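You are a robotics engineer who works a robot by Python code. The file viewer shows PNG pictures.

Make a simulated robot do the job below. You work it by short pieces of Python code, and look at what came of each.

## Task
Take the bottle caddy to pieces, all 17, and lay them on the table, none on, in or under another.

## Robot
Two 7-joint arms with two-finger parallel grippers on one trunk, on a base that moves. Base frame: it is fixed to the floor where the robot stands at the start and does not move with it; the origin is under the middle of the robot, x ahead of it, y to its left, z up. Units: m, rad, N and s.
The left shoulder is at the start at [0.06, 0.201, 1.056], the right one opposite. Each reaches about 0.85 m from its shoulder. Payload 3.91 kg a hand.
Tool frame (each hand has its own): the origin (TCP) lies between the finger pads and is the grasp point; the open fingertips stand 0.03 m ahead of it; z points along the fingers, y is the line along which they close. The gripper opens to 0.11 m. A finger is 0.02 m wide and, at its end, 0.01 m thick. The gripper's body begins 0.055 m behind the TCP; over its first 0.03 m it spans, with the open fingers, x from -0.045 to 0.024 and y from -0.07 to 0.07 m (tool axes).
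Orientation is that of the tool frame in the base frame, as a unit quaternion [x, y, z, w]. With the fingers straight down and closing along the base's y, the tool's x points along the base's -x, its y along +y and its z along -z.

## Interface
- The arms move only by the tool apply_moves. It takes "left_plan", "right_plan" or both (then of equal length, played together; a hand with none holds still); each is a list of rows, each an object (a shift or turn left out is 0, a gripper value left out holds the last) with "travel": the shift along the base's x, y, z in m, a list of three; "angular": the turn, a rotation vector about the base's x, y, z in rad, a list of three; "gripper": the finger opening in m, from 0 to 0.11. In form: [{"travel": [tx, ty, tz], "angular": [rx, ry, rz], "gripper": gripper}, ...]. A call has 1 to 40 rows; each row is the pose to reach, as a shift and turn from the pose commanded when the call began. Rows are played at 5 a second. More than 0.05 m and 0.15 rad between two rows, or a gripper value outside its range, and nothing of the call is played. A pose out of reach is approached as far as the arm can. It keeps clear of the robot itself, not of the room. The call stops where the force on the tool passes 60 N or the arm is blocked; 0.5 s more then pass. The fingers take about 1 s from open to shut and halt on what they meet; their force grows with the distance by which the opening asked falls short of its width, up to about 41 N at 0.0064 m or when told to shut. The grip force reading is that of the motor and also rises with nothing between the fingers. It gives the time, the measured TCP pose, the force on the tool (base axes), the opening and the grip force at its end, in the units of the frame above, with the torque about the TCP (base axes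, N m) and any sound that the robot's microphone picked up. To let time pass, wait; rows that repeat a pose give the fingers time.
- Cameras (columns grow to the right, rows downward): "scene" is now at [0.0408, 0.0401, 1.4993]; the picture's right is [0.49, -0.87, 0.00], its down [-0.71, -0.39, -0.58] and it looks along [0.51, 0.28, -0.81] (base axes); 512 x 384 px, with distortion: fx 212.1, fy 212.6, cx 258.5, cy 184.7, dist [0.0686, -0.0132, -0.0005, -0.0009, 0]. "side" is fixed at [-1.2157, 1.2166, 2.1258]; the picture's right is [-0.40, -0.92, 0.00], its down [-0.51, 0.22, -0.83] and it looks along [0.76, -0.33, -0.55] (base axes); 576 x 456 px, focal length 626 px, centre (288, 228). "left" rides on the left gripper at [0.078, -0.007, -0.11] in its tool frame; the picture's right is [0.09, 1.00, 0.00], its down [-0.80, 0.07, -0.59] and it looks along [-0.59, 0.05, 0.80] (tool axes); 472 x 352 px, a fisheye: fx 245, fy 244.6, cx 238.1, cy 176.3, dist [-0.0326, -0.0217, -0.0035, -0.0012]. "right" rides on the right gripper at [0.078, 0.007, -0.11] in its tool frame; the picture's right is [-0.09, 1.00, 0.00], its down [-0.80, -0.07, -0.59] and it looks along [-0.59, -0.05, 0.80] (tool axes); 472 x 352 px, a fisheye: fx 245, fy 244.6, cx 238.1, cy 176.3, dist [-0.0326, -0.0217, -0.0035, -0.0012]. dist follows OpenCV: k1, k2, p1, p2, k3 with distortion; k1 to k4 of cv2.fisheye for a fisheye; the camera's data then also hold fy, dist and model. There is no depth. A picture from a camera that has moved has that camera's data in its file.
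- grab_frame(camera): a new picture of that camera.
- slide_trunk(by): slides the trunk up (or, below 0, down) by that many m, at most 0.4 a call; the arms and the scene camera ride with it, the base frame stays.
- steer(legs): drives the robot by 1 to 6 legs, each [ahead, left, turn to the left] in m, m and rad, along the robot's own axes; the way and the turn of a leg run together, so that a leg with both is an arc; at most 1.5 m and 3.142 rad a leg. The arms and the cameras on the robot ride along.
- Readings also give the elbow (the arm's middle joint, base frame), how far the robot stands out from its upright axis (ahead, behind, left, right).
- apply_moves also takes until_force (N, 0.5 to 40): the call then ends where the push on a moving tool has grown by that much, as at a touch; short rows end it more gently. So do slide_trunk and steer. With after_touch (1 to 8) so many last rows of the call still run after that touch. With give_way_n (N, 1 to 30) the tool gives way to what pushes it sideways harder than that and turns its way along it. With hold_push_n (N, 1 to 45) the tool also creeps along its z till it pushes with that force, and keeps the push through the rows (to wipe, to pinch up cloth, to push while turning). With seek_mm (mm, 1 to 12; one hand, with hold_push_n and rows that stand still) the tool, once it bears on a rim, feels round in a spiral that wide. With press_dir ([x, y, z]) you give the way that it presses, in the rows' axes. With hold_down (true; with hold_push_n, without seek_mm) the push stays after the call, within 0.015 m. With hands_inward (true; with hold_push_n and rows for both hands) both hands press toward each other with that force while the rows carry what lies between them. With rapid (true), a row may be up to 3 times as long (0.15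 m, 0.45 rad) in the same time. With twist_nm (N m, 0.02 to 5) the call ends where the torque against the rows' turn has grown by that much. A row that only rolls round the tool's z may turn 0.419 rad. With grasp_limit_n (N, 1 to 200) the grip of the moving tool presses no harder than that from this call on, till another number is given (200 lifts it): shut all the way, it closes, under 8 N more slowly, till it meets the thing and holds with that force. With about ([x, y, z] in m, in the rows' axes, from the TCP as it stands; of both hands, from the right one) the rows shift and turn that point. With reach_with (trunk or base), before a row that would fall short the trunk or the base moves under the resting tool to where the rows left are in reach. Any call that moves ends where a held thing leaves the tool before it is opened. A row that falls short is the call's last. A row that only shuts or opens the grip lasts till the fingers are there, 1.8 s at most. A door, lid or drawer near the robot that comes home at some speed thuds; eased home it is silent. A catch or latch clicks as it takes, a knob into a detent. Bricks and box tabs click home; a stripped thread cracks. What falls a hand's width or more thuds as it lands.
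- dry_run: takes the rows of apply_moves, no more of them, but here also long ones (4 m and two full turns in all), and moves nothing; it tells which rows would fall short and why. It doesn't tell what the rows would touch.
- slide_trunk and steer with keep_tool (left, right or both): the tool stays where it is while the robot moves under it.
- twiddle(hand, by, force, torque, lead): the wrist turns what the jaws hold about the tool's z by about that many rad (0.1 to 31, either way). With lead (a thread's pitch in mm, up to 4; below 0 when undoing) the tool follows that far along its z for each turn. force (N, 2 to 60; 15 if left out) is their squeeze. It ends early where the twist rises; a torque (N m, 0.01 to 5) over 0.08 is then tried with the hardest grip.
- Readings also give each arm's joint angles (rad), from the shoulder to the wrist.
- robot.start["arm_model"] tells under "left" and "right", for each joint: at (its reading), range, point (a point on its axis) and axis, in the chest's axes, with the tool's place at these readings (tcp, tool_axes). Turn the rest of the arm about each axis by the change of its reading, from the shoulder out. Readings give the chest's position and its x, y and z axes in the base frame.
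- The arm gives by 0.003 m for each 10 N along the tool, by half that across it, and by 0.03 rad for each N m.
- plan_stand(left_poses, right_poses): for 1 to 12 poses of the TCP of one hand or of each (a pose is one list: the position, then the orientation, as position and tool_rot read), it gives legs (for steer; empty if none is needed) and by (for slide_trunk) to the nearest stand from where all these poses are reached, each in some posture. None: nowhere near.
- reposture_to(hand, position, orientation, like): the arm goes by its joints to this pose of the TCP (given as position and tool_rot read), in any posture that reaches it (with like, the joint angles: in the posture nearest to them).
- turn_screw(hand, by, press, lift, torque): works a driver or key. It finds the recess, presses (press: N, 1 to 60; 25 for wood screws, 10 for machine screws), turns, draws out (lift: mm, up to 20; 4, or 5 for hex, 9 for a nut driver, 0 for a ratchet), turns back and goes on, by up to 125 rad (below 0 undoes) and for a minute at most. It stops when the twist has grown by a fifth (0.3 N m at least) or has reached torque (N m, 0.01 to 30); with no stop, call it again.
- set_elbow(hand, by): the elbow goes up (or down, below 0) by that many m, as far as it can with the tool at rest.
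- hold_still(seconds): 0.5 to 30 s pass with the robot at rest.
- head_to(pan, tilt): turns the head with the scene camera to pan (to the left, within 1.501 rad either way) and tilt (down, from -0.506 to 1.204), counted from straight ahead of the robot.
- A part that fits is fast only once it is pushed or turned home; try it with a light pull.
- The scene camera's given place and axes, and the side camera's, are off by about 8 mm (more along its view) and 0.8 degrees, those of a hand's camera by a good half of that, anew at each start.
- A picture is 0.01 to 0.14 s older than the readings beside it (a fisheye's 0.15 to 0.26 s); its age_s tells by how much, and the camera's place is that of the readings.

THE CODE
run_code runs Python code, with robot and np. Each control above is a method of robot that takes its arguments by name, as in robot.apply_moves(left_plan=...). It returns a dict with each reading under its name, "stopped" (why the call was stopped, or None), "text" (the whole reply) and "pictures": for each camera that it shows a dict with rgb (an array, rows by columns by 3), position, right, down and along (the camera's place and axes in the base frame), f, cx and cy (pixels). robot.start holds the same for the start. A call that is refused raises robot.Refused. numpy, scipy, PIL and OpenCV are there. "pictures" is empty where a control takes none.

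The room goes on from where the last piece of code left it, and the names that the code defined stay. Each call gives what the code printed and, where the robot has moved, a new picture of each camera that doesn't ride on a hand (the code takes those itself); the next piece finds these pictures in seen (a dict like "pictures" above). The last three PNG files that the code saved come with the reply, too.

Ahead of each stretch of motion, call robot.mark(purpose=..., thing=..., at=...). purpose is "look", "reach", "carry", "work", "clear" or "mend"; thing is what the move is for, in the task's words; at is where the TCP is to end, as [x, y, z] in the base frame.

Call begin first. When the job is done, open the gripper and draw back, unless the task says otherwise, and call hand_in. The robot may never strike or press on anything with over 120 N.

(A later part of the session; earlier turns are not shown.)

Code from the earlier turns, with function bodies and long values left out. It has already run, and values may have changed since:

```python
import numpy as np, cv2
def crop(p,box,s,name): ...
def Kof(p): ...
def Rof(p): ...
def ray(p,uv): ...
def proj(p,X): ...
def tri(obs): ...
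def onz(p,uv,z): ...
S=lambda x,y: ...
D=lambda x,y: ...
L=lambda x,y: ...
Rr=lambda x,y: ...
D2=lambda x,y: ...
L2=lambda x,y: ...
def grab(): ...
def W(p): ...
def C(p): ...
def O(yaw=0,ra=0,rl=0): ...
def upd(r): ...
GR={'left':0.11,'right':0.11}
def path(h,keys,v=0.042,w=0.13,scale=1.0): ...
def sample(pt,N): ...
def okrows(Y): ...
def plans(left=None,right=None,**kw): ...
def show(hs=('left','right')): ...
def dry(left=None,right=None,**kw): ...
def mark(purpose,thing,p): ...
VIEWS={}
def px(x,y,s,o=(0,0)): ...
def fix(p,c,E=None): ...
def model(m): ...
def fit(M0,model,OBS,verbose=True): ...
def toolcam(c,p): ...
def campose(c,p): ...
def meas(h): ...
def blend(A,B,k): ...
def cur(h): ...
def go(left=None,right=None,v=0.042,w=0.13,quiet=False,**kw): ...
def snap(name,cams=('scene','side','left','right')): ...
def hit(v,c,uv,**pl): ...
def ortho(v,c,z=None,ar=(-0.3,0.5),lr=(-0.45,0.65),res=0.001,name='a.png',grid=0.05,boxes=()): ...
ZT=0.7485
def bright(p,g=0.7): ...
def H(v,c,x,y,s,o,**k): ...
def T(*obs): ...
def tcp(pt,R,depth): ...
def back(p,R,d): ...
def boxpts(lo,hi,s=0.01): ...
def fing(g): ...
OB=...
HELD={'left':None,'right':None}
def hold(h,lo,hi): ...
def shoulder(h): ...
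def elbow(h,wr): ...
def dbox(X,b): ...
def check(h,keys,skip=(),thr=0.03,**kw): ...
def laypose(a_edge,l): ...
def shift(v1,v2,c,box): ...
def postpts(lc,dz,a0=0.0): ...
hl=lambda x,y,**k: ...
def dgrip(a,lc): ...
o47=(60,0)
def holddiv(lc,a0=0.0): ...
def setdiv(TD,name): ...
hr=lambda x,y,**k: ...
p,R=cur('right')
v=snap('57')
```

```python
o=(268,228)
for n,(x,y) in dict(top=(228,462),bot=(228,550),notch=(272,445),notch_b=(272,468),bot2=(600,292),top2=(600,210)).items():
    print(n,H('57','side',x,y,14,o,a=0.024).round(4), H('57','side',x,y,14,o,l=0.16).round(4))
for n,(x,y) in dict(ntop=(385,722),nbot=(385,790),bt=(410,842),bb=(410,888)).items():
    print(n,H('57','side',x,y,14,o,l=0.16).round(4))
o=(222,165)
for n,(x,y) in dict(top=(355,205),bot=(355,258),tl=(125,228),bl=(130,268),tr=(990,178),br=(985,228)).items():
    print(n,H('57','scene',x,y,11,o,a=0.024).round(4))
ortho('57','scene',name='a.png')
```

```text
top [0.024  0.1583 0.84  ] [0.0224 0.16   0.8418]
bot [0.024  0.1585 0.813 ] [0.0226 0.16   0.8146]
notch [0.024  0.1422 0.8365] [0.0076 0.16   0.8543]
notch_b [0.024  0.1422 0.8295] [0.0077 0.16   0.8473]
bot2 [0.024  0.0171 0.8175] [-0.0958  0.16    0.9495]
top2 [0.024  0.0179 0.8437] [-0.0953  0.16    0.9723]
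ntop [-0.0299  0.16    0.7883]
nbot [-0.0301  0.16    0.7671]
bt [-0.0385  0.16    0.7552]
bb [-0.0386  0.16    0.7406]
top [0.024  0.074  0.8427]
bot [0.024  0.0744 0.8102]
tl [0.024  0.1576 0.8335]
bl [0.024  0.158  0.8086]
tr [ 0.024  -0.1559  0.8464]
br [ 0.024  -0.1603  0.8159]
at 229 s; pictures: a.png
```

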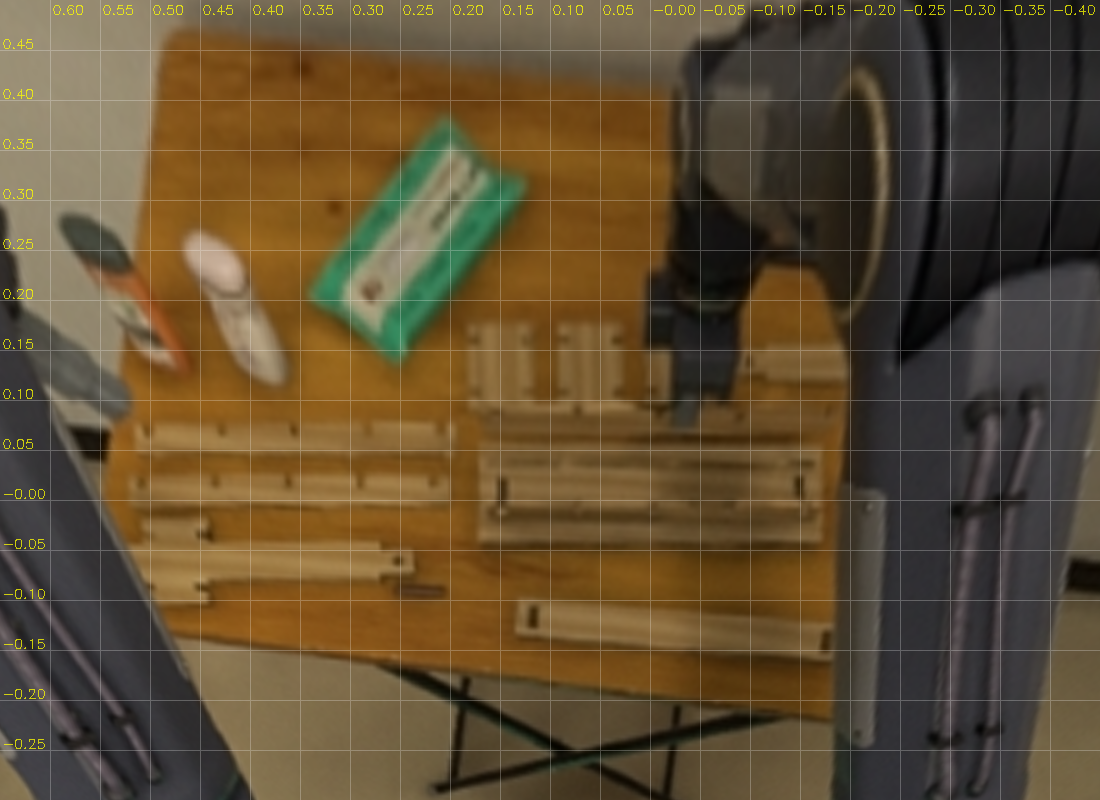

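```python
e=0.045
p,R=cur('right')
hold('right',[0.024,-0.16,p[2]-e],[0.030,0.16,p[2]-e+0.029])
OB['low']=([-0.03,-0.16,0.76],[-0.018,0.16,0.795])
PL=laypose(0.283,-0.12); RL=O(90,0,-40)
print(PL)
keys=[dict(p=[0.14,-0.075,0.86],R=O(90,0,-20)),dict(p=PL+[0,0,0.015],R=RL)]
check('right',keys)
print(dry(None,keys))
```

```text
[ 0.25407456 -0.12        0.78490036]
right rows~8 maxD 0.602 {'held-table': (0.014, 1.0), 'fing-table': (0.022, 1.0)}
9 rows; every row is in reach
{'stopped': None, 'text': 'every row is in reach', 'every row is in reach': '', 'pictures': {}}
at 229 s; pictures: scene, side
```

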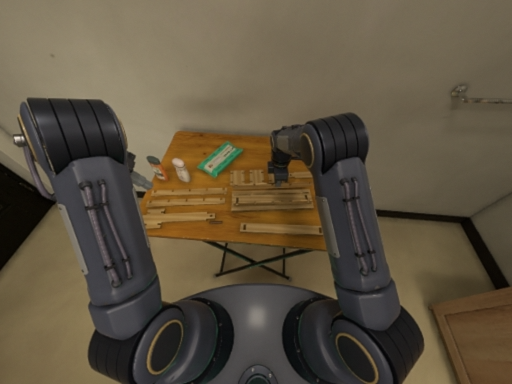

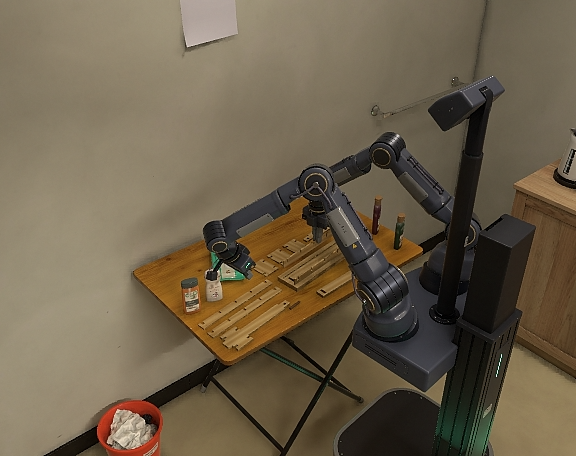

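```python
mark('carry','far lower slat',PL)
r=go(right=keys)
if not r['stopped']:
    r=go(right=[dict(d=[0,0,-0.019],n=5)],until_force=2.0)
v=snap('58')
crop(v['scene'],(222,125,342,215),9,'a.png')
crop(v['right'],(0,0,472,352),2,'c.png')
```

```text
t 231.7 9 rows; stopped: None []
right p [ 0.2545 -0.1193  0.8   ] x [ 0.001 -1.    -0.   ] z [ 0.642  0.001 -0.766] F [-0.3 -0.7 -0.2] T [ 0.01  0.02 -0.05] w 0.0048 gf 25.1 q [-0.12  1.4  -0.38  0.77  0.06  0.3  -1.61]
t 233.2 5 rows; stopped: stopped in row 5 (right hand): the force on the tool changed by as much as was asked; the commanded pose now lies on the row's line, as far along as the tool got ["stopped in row 5 (right hand): the force on the tool changed by as much as was asked; the commanded pose now lies on the row's line, as far along as the tool got"]
right p [ 0.2558 -0.1203  0.7894] x [ 0.006 -1.    -0.001] z [ 0.641  0.004 -0.768] F [ 0.1 -0.2  0.2] T [-0.1  -0.02 -0.02] w 0.0048 gf 24.9 q [-0.11  1.42 -0.37  0.76  0.05  0.3  -1.61]
at 233 s; pictures: scene, side, a.png, c.png
```

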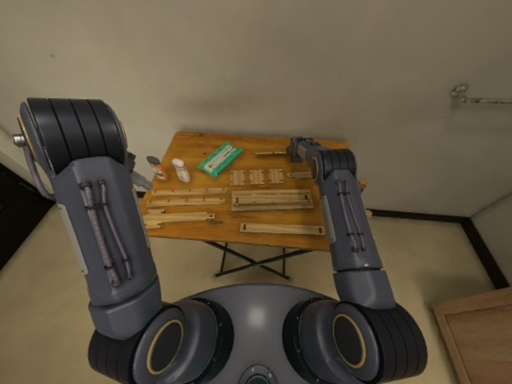

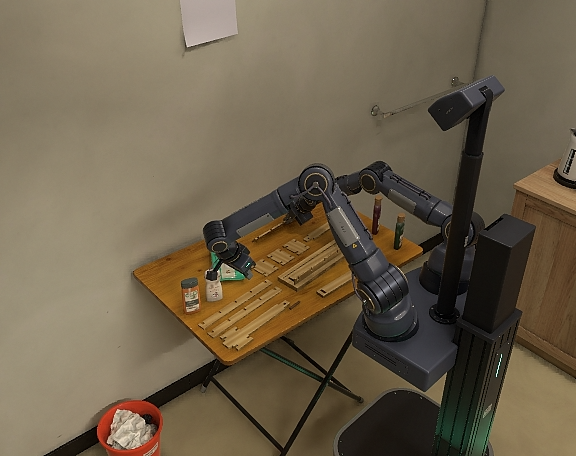

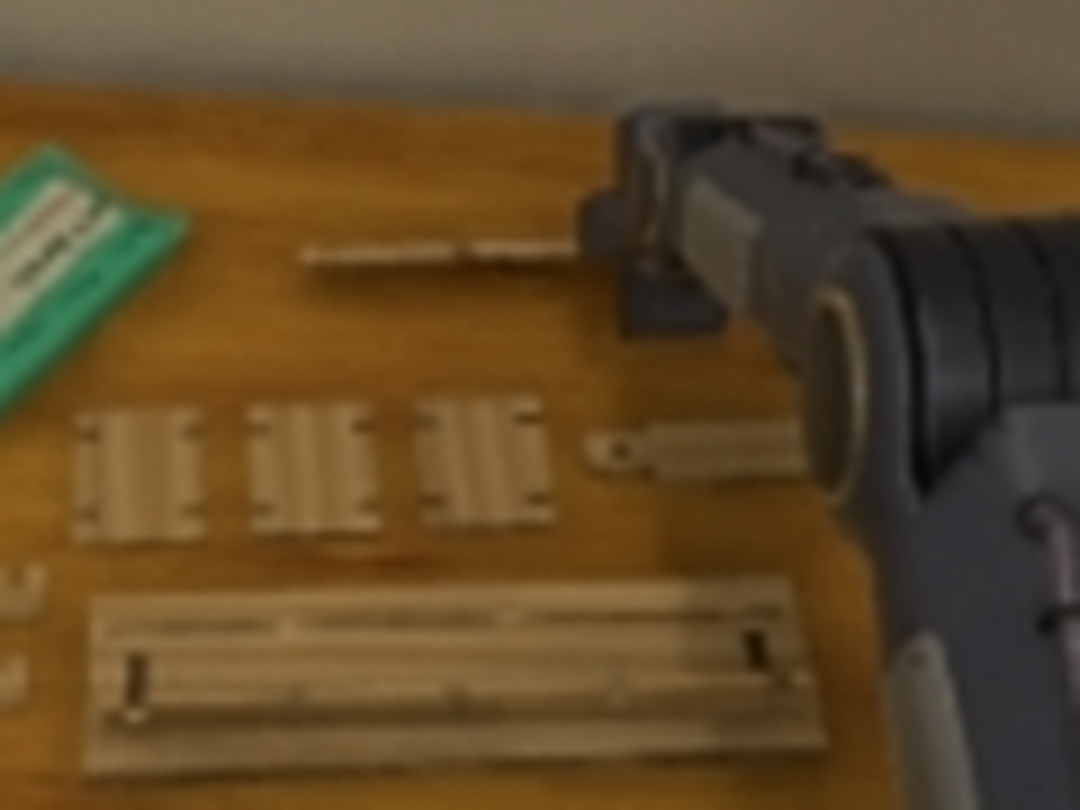

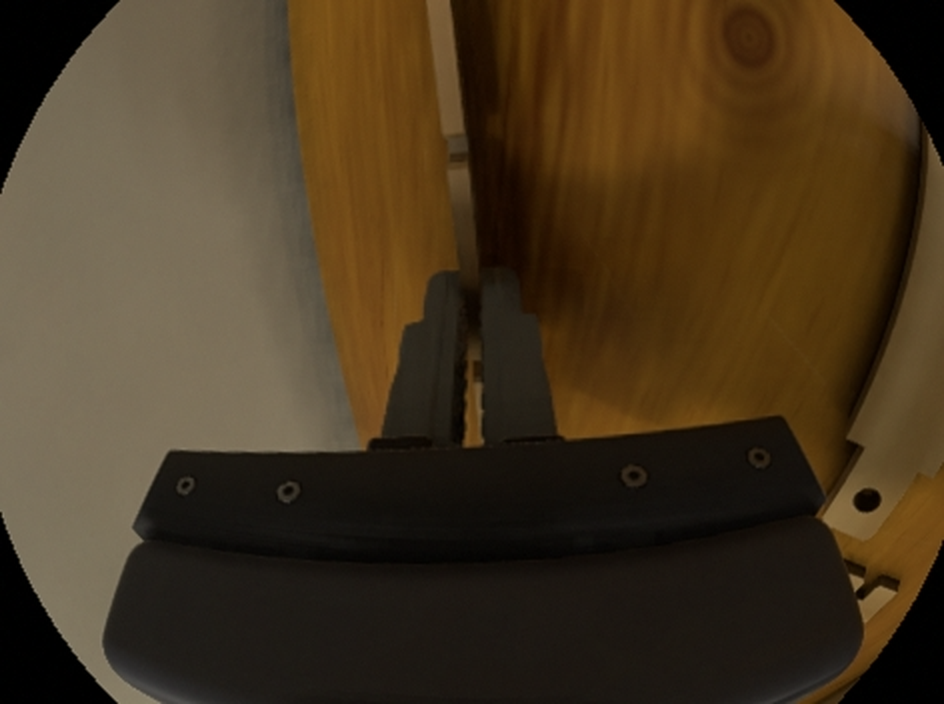

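```python
p,R=cur('right')
mark('clear','far lower slat',p+[-0.015,0,0.011])
GR['right']=0.0055; HELD['right']=None
r=go(right=[dict(d=[-0.015,0,0.011],g=0.045,n=5)])
v=snap('59')
crop(v['scene'],(222,125,342,215),9,'a.png')
crop(bright(v['right']),(0,0,472,352),2,'c.png')
```

```text
t 234.7 5 rows; stopped: None []
right p [ 0.2403 -0.1197  0.8   ] x [ 0.004 -1.    -0.   ] z [ 0.64   0.003 -0.768] F [ 0.3 -1.3  0.8] T [-0.01 -0.02  0.  ] w 0.0452 gf 0.0 q [-0.14  1.35 -0.38  0.89  0.04  0.24 -1.6 ]
at 235 s; pictures: scene, side, a.png, c.png
```

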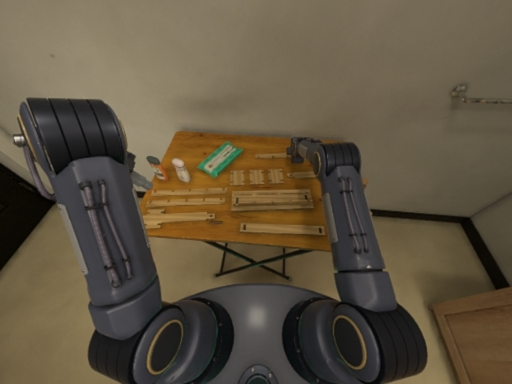

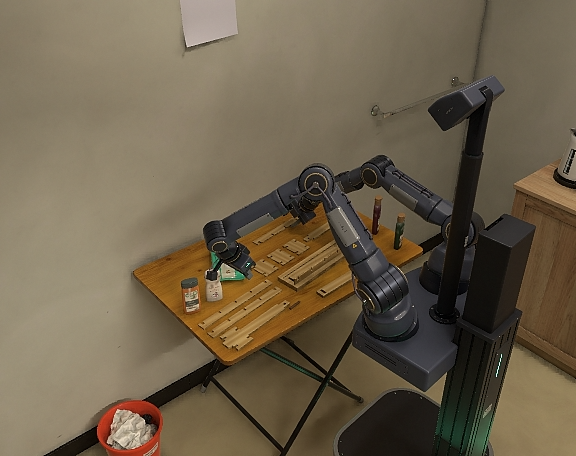

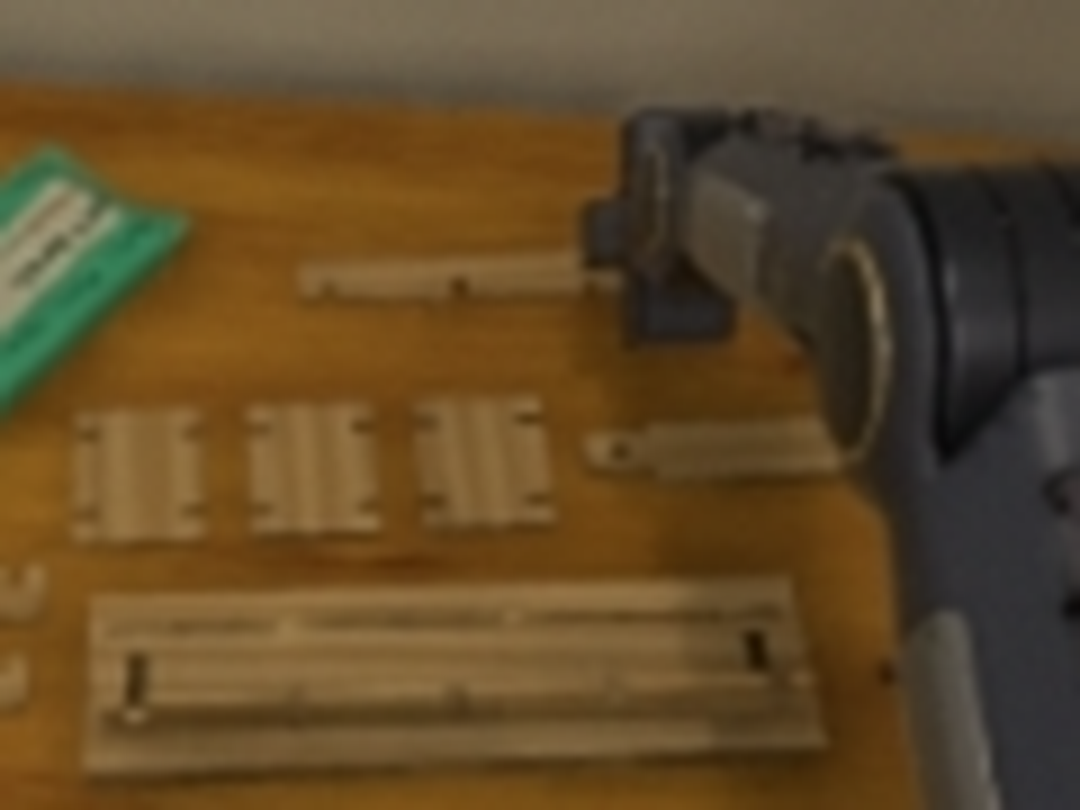

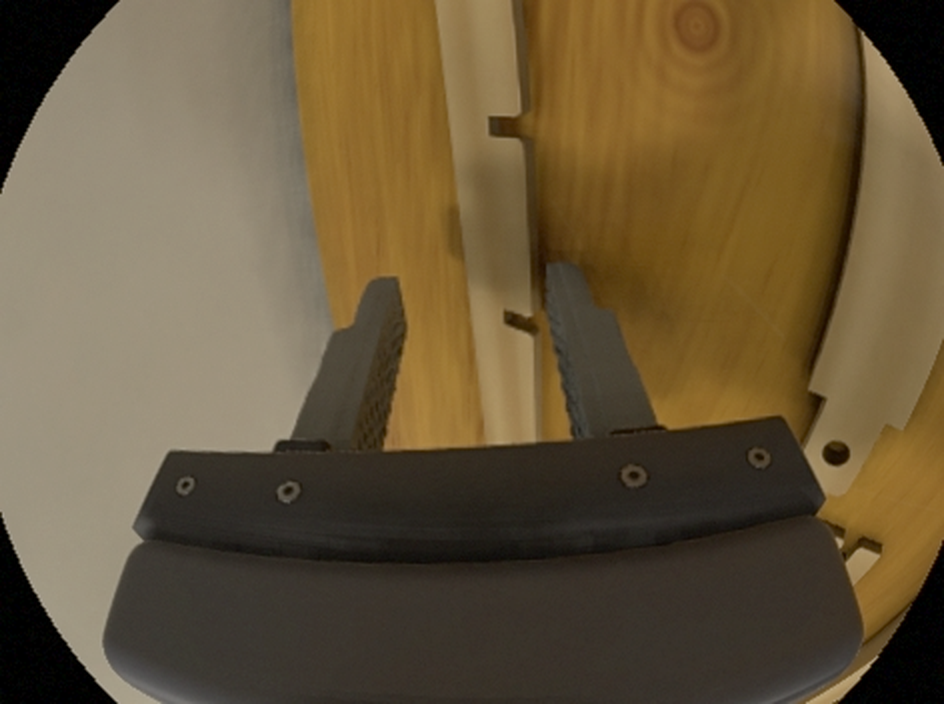

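```python
for x,y in [(606,60),(608,140),(608,230),(604,320),(599,400)]:
    print(H('57','right',x,y,2,(0,0),z=0.794).round(4))
for x,y in [(437,5),(520,5),(470,300),(532,300),(484,440),(535,440)]:
    print('flat',H('59','right',x,y,2,(0,0),z=ZT+0.006).round(4))
for x,y in [(300,266),(300,298),(580,252),(580,290)]:
    print('flat sc',H('59','scene',x,y,9,(222,125),z=ZT+0.006).round(4))
crop(bright(VIEWS['57']['right']),(260,0,340,220),5,'a.png')
OB['slat3']=([0.25,-0.26,ZT],[0.283,0.062,0.755])
keys=[dict(p=[0.19,-0.105,0.845],R=O(90,0,-32)),dict(p=[0.03,-0.035,0.87],R=O(90,0,-5),g=0.028),dict(p=[-0.023,-0.02,0.845],R=O(90),g=0.026)]
check('right',keys)
```

```text
[-0.0241 -0.0924  0.794 ]
[-0.0239 -0.062   0.794 ]
[-0.0242 -0.0262  0.794 ]
[-0.0242  0.0149  0.794 ]
[-0.0248  0.0604  0.794 ]
flat [ 0.2832 -0.2132  0.7545]
flat [ 0.2513 -0.2091  0.7545]
flat [ 0.2831 -0.1006  0.7545]
flat [ 0.2535 -0.1098  0.7545]
flat [ 0.2842 -0.021   0.7545]
flat [ 0.2535 -0.0396  0.7545]
flat sc [0.2731 0.0618 0.7545]
flat sc [0.2487 0.0626 0.7545]
flat sc [ 0.2774 -0.095   0.7545]
flat sc [ 0.2483 -0.0915  0.7545]
right rows~9 maxD 0.588 {'fing-table': (0.007, 0.0), 'fing-slat3': (0.011, 0.0), 'fing-low': (0.021, 1.0)}
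at 235 s; pictures: a.png
```

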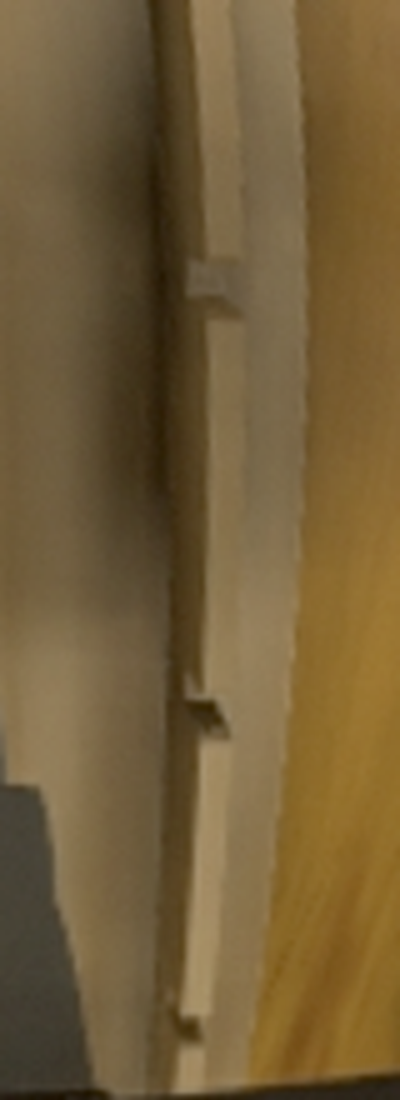

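```python
print(H('57','right',459,170,2,(0,0),z=0.8456), H('57','right',609,200,2,(0,0),z=0.794))
keys[-1]['p']=[-0.024,-0.02,0.84]
mark('reach','near lower slat',[-0.024,-0.02,0.811])
r=go(right=keys)
v=snap('60')
crop(bright(v['right']),(60,0,420,230),3,'c.png')
```

```text
[ 0.0267 -0.0664  0.8456] [-0.0243 -0.0385  0.794 ]
t 237.7 10 rows; stopped: None []
right p [-0.0247 -0.0199  0.8398] x [-0.002 -1.    -0.002] z [ 0.     0.002 -1.   ] F [ 0.3 -0.3  0.2] T [-0.02  0.01  0.  ] w 0.0261 gf 0.0 q [-0.54  0.99 -0.44  1.59  0.04  0.7  -1.37]
at 238 s; pictures: scene, side, c.png
```

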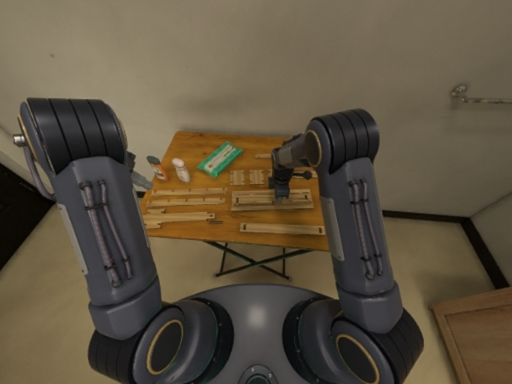

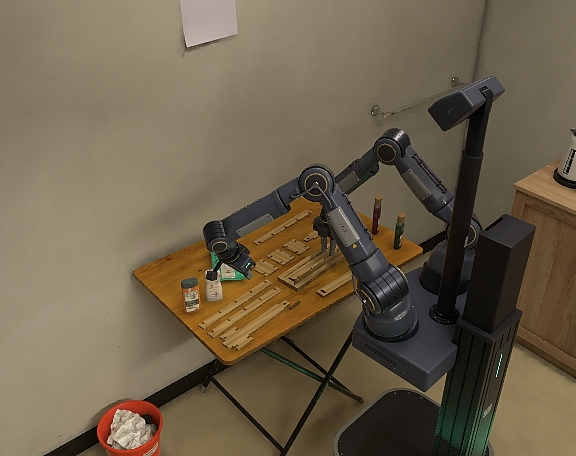

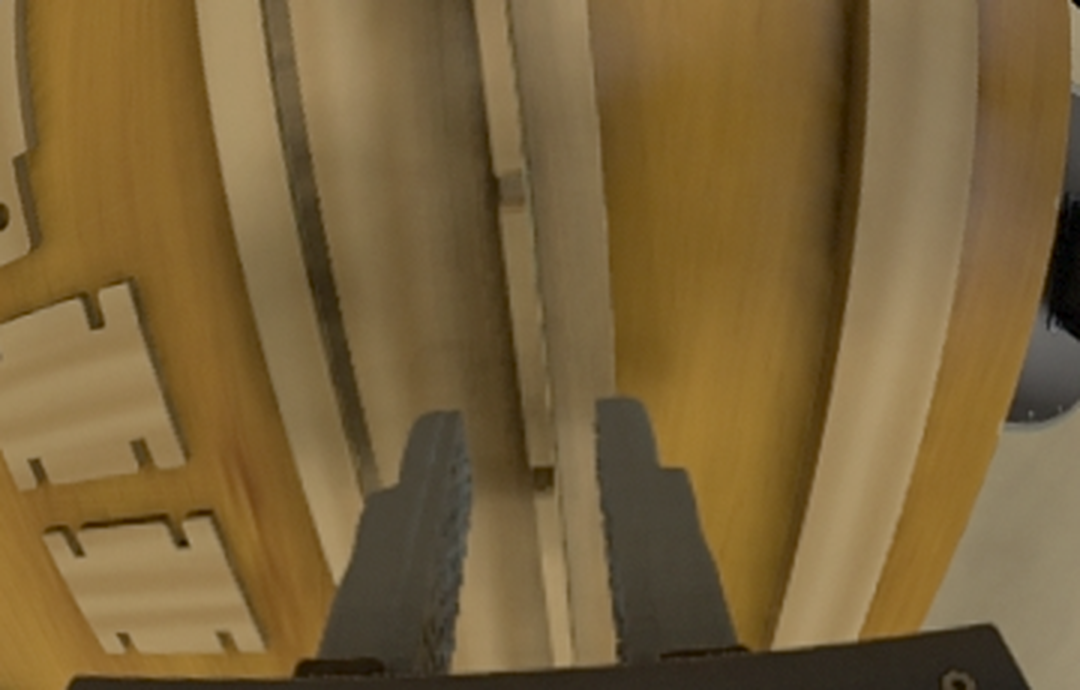

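```python
pts=[H('60','right',x,y,3,o47,z=0.794) for x,y in [(492,30),(507,150),(521,280),(535,410),(547,530)]]
print(np.round(pts,4))
A=float(np.mean([q[0] for q in pts[2:]])); print(A)
assert abs(A+0.0245)<0.003
mark('reach','near lower slat',[A,-0.02,0.811])
r=go(right=[dict(p=[A,-0.02,0.811],g=0.02,n=3),dict(p=[A,-0.02,0.811],g=0.0,n=2)],grasp_limit_n=25)
if not r['stopped']:
    mark('work','near lower slat',[A,-0.02,0.826])
    r=go(right=[dict(d=[0,0,0.015],n=3)],until_force=6.0)
v=snap('61')
crop(bright(v['right']),(60,0,420,230),3,'c.png')
crop(v['side'],(268,228,338,298),14,'a.png')
```

```text
[[-0.0252 -0.1064  0.794 ]
 [-0.0255 -0.0804  0.794 ]
 [-0.0254 -0.0522  0.794 ]
 [-0.0254 -0.0211  0.794 ]
 [-0.0252  0.0127  0.794 ]]
-0.025333333333333333
t 239.8 5 rows; stopped: None []
right p [-0.0256 -0.02    0.8115] x [-0.004 -1.    -0.001] z [-0.001  0.001 -1.   ] F [-0.8 -0.7  0.2] T [ 0.02 -0.03  0.07] w 0.0051 gf 18.1 q [-0.52  1.05 -0.44  1.58  0.08  0.66 -1.4 ]
t 241.0 3 rows; stopped: None []
right p [-0.0258 -0.0198  0.8265] x [-0.005 -1.    -0.001] z [-0.001  0.001 -1.   ] F [-0.5 -0.8 -0.8] T [-0.03  0.03 -0.03] w 0.0048 gf 25.7 q [-0.54  1.02 -0.45  1.59  0.07  0.68 -1.39]
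at 241 s; pictures: scene, side, c.png, a.png
```

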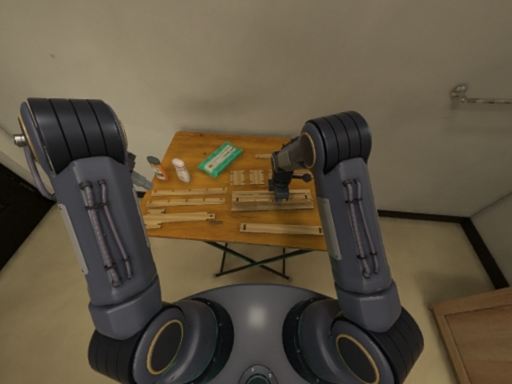

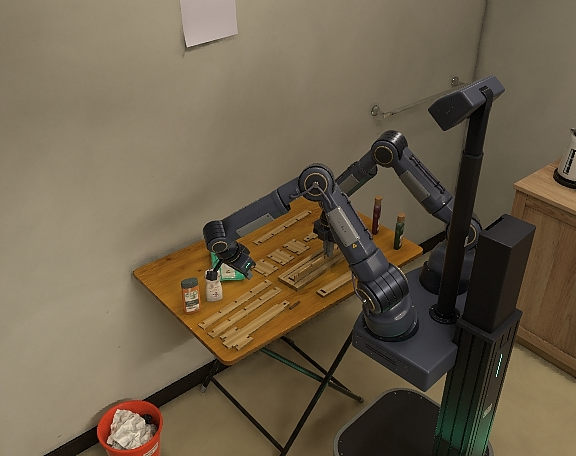

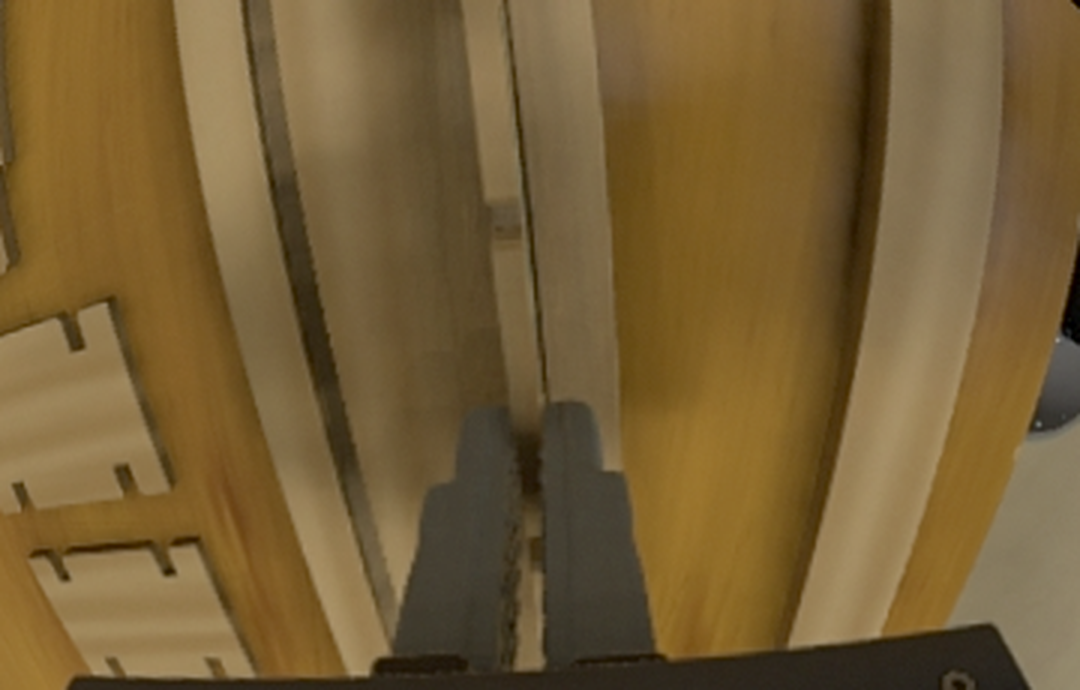

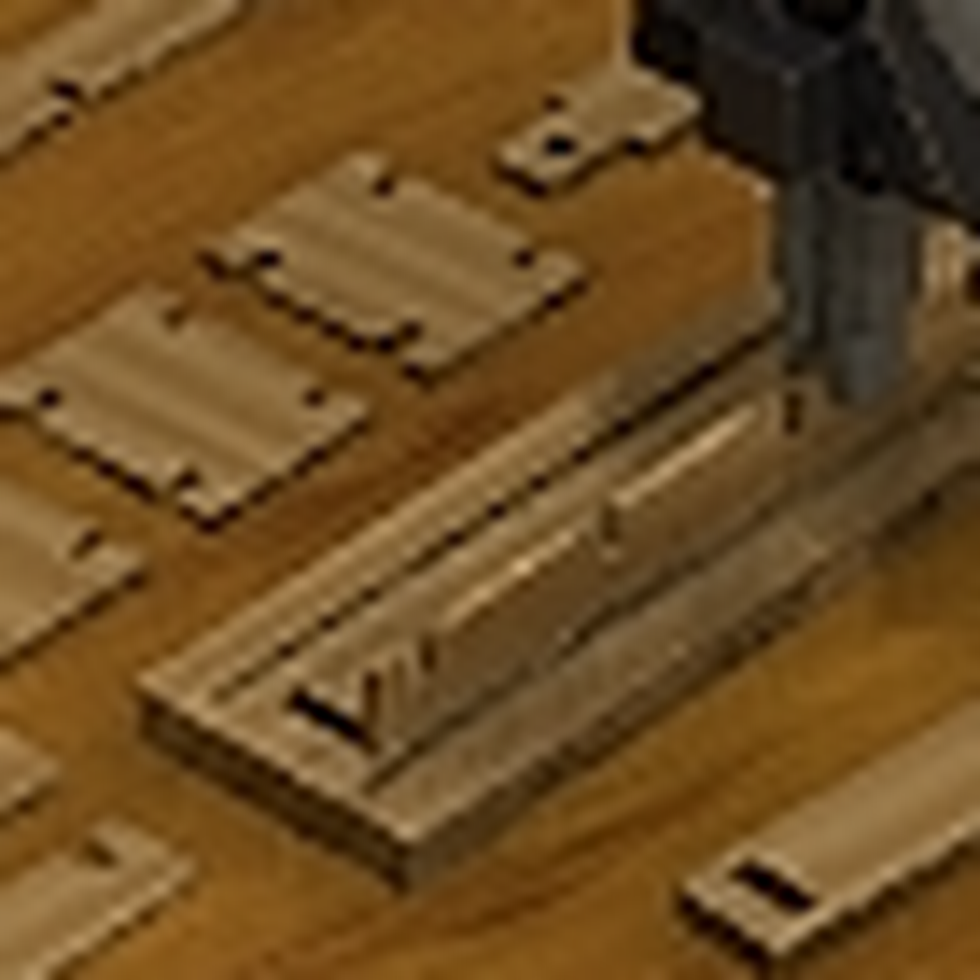

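```python
e=0.05
p,R=cur('right')
hold('right',[p[0]-0.003,-0.16,p[2]-e],[p[0]+0.003,0.16,p[2]-e+0.031])
OB.pop('low',None)
PL=laypose(0.233,-0.12); print(PL)
keys=[dict(p=p+[0.008,-0.003,0.032],R=O(90)),dict(p=[0.10,-0.075,0.86],R=O(90,0,-20)),dict(p=PL+[0,0,0.012],R=RL)]
check('right',keys)
print(dry(None,keys)['text'])
```

```text
[ 0.20086062 -0.12        0.78873058]
right rows~9 maxD 0.550 {'held-base': (0.01, 0.0), 'held-table': (0.011, 1.0), 'held-slat3': (0.017, 1.0), 'fing-table': (0.023, 1.0), 'fing-base': (0.03, 0.0)}
10 rows; every row is in reach
every row is in reach
at 241 s; pictures: scene, side
```

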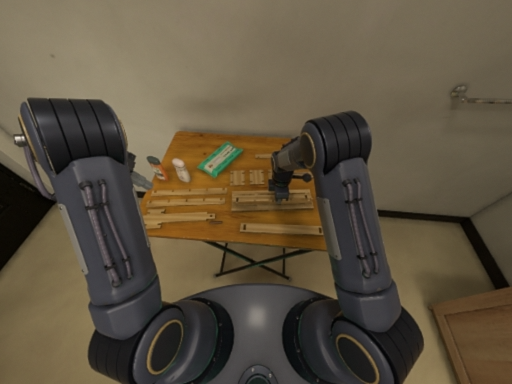

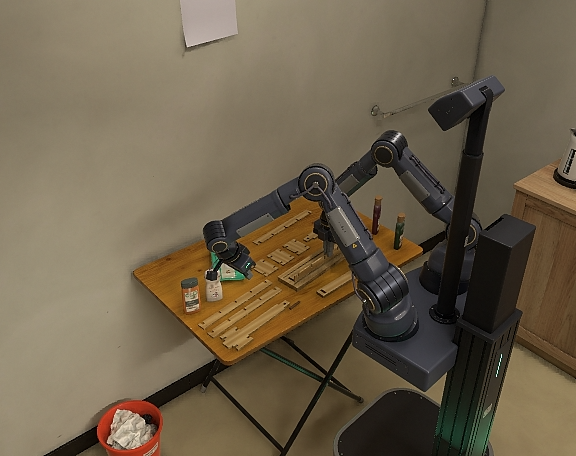

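```python
mark('carry','near lower slat',PL)
r=go(right=keys)
if not r['stopped']:
    r=go(right=[dict(d=[0,0,-0.017],n=5)],until_force=2.0)
v=snap('62')
crop(v['scene'],(222,125,342,215),9,'a.png')
crop(bright(v['right']),(0,0,472,352),2,'c.png')
```

```text
t 243.6 10 rows; stopped: None []
right p [ 0.2014 -0.1196  0.8009] x [ 0.001 -1.     0.001] z [ 0.643  0.    -0.766] F [-0.4 -0.4  0.3] T [ 0.    0.   -0.04] w 0.0048 gf 25.7 q [-0.17  1.25 -0.37  1.12 -0.01  0.1  -1.56]
t 245.1 5 rows; stopped: stopped in row 5 (right hand): the force on the tool changed by as much as was asked; the commanded pose now lies on the row's line, as far along as the tool got ["stopped in row 5 (right hand): the force on the tool changed by as much as was asked; the commanded pose now lies on the row's line, as far along as the tool got"]
right p [ 0.2047 -0.1211  0.7892] x [ 0.    -1.     0.001] z [ 0.643 -0.001 -0.766] F [ 0.6 -0.1 -0.8] T [0.02 0.01 0.  ] w 0.0048 gf 25.4 q [-0.15  1.28 -0.36  1.1  -0.02  0.09 -1.56]
at 245 s; pictures: scene, side, a.png, c.png
```

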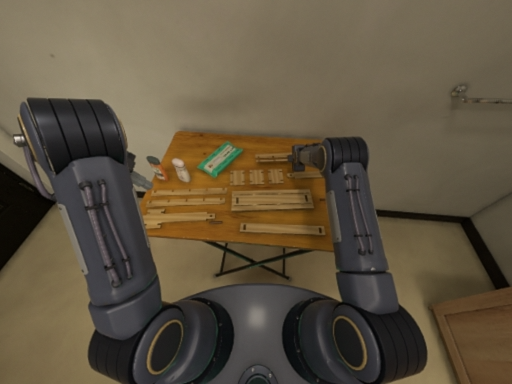

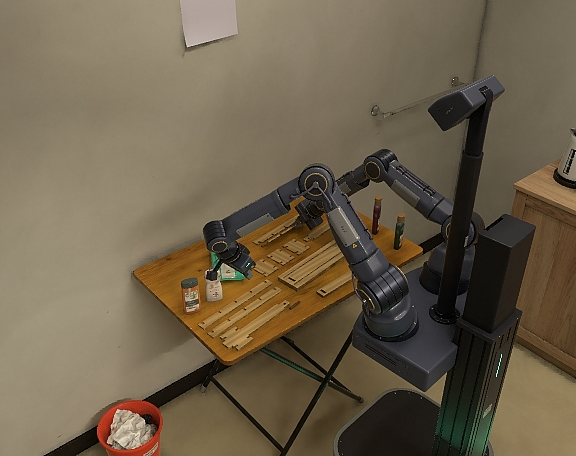

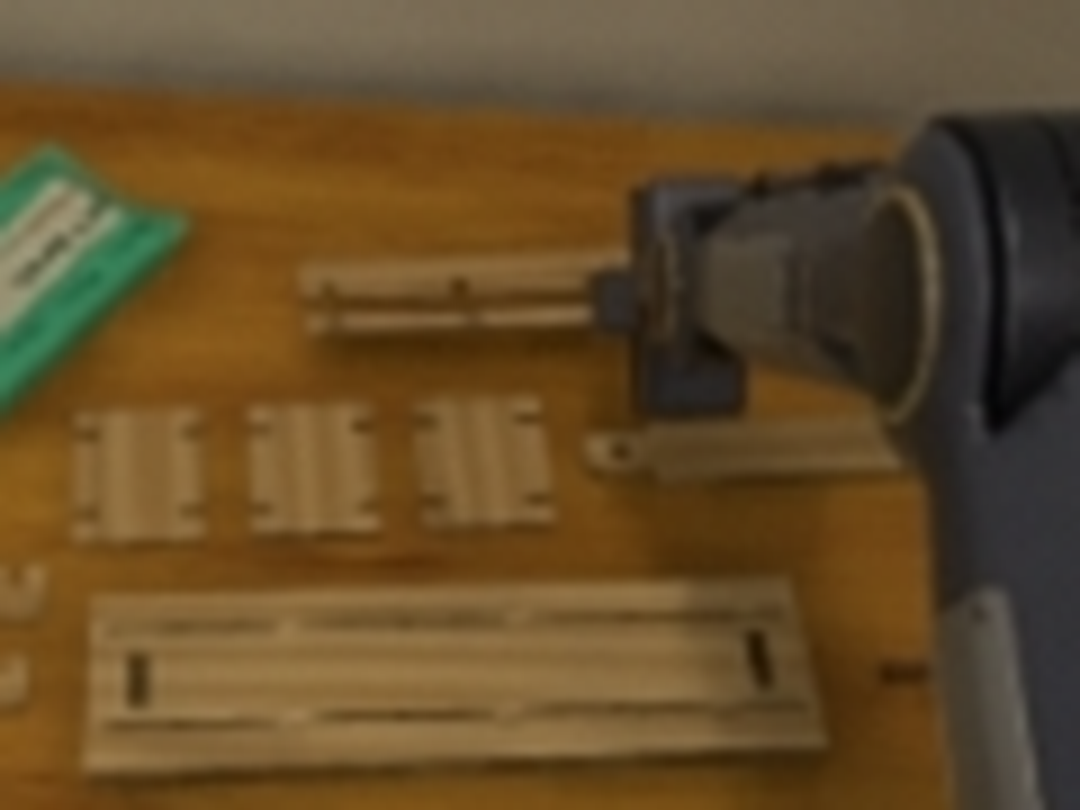

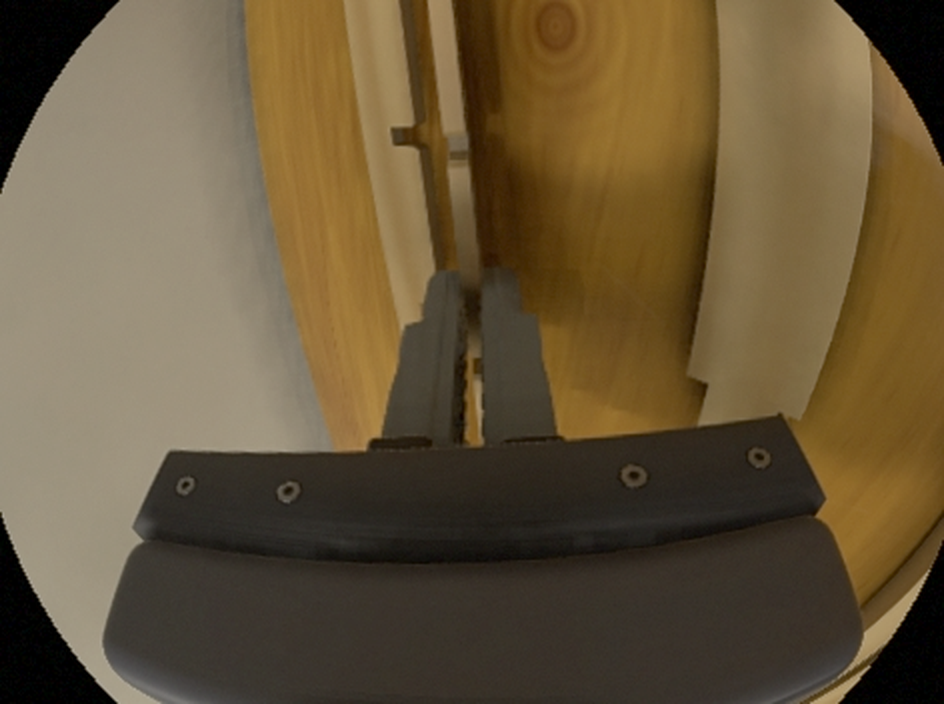

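```python
p,R=cur('right')
mark('clear','near lower slat',p+[-0.015,0,0.011])
GR['right']=0.0055; HELD['right']=None
r=go(right=[dict(d=[-0.015,0,0.011],g=0.045,n=5)])
v=snap('63')
crop(v['scene'],(222,125,342,215),9,'a.png')
crop(bright(v['right']),(0,0,472,352),2,'c.png')
```

```text
t 246.4 5 rows; stopped: None []
right p [ 0.1884 -0.1209  0.8005] x [ 0.001 -1.     0.001] z [ 0.642 -0.    -0.766] F [ 0.3  1.1 -0.2] T [-0.   -0.01 -0.03] w 0.0452 gf 0.2 q [-0.18  1.22 -0.37  1.21 -0.02  0.06 -1.55]
at 246 s; pictures: scene, side, a.png, c.png
```

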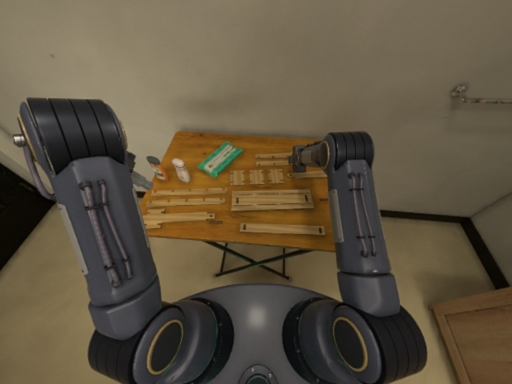

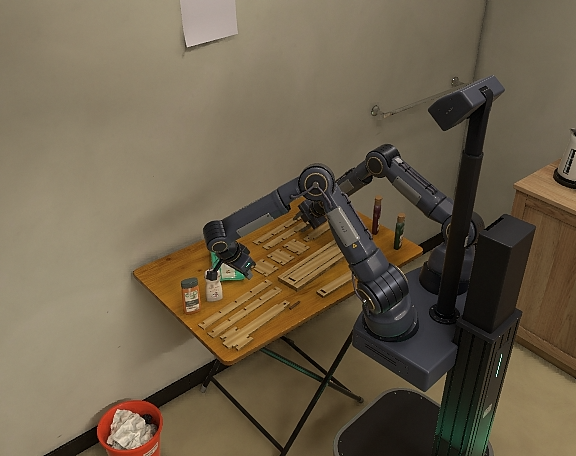

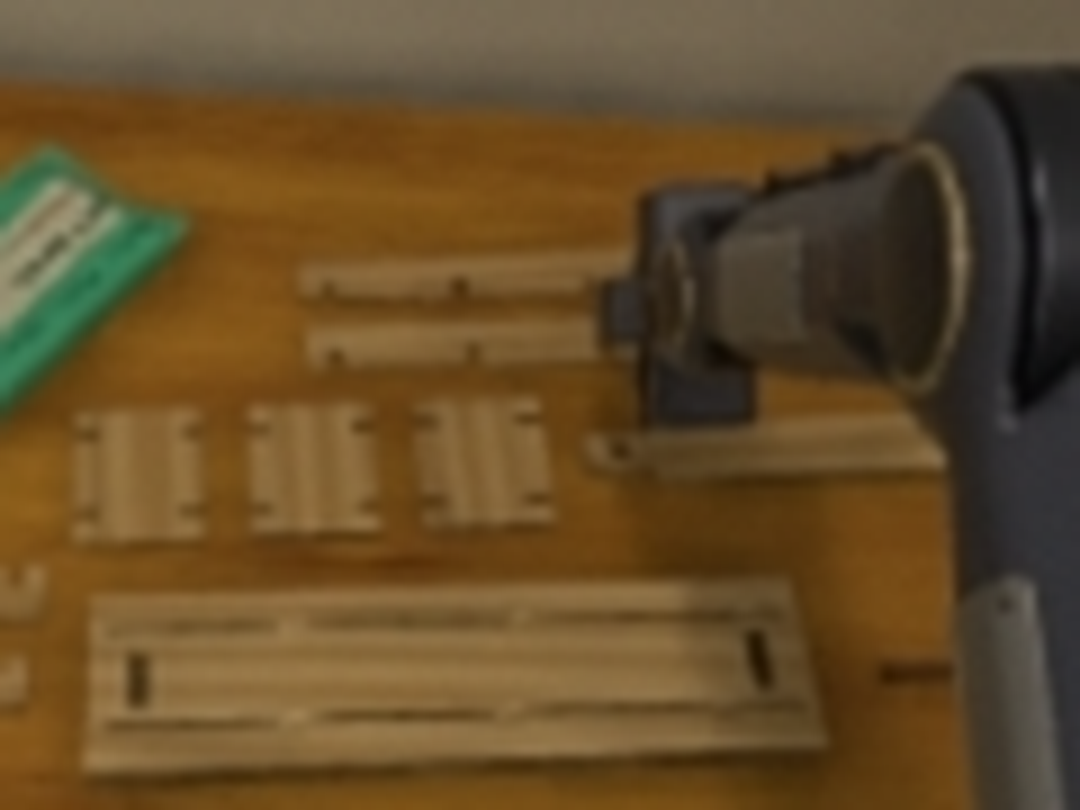

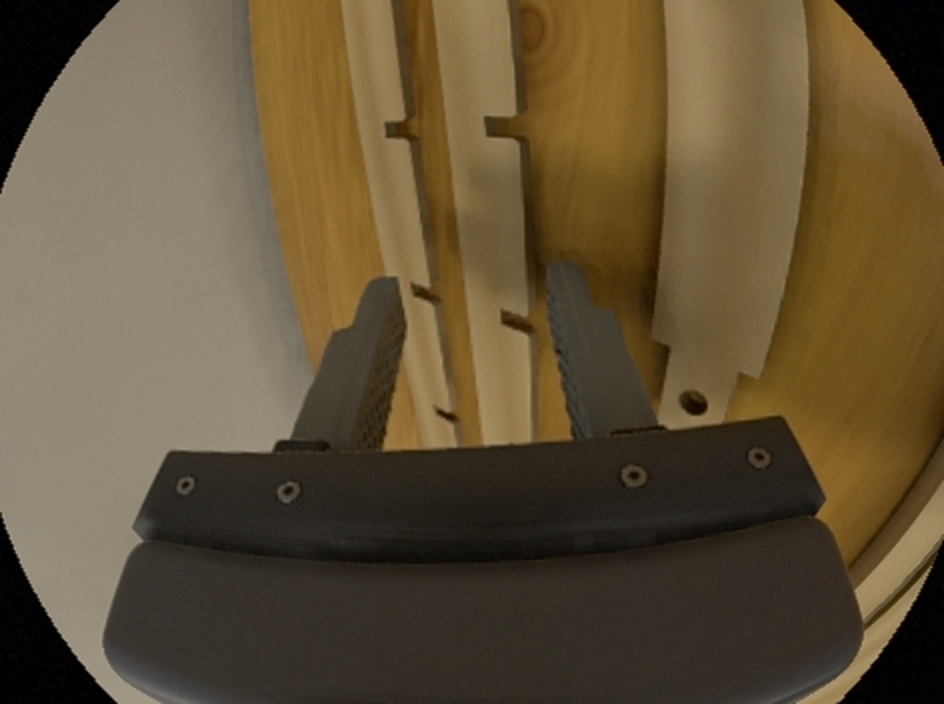

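```python
OB['slat4']=([0.2,-0.26,ZT],[0.233,0.062,0.755])
p,R=cur('right'); pl_,Rl_=cur('left'); print(pl_)
kr=[dict(p=p+[-0.03,0,0.05],R=O(90,0,-35),g=0.05),dict(p=[0.04,-0.16,0.99],R=O(90,0,-10),g=0.08)]
kl=[dict(d=[-0.02,0,0.02],g=0.08,n=7)]
check('right',kr); check('left',kl)
print(dry(kl,kr)['text'])
```

```text
[-0.06012873  0.42029441  0.9868717 ]
right rows~7 maxD 0.536 {'fing-postRflat': (0.002, 0.0), 'fing-table': (0.008, 0.0), 'fing-slat4': (0.013, 0.0)}
left rows~7 maxD 0.474 {}
8 rows; every row is in reach
every row is in reach
at 246 s; pictures: scene, side
```

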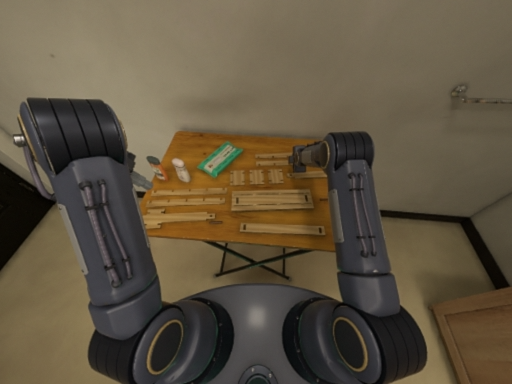

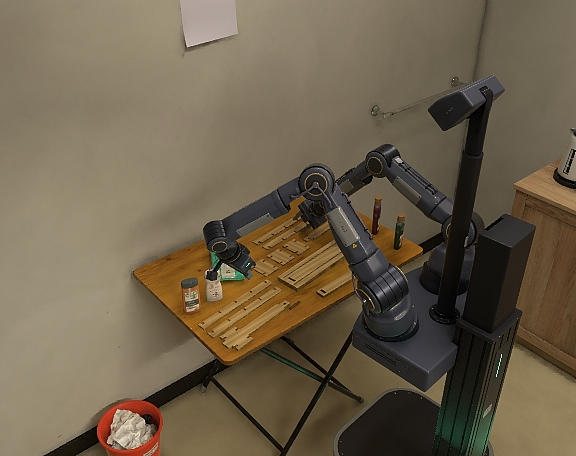

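```python
mark('clear','bottle caddy pieces',[0.04,-0.16,0.99])
kr[0]['p']=p+[-0.022,0,0.05]
r=go(left=kl,right=kr)
v=snap('64')
crop(v['side'],(120,170,430,380),4,'a.png')
crop(bright(v['right']),(0,0,472,352),2.5,'b.png')
crop(bright(v['left']),(0,0,472,352),2.5,'c.png')
```

```text
t 249.2 8 rows; stopped: None []
left p [-0.0804  0.4203  1.0068] x [-0.003  0.869 -0.494] z [-0.001 -0.494 -0.869] F [ 0.1 -0.6  0. ] T [ 0.03 -0.   -0.02] w 0.0801 gf 0.1 q [-0.29  0.63 -1.2   1.56 -2.43 -1.49  0.62]
right p [ 0.0395 -0.1603  0.9905] x [-0.    -1.    -0.001] z [ 0.173  0.001 -0.985] F [-0.1 -0.2  0.1] T [-0.01  0.02 -0.01] w 0.0802 gf 0.0 q [-0.35  0.66 -0.45  1.41 -0.08  0.93 -1.6 ]
at 249 s; pictures: scene, side, a.png, b.png, c.png
```

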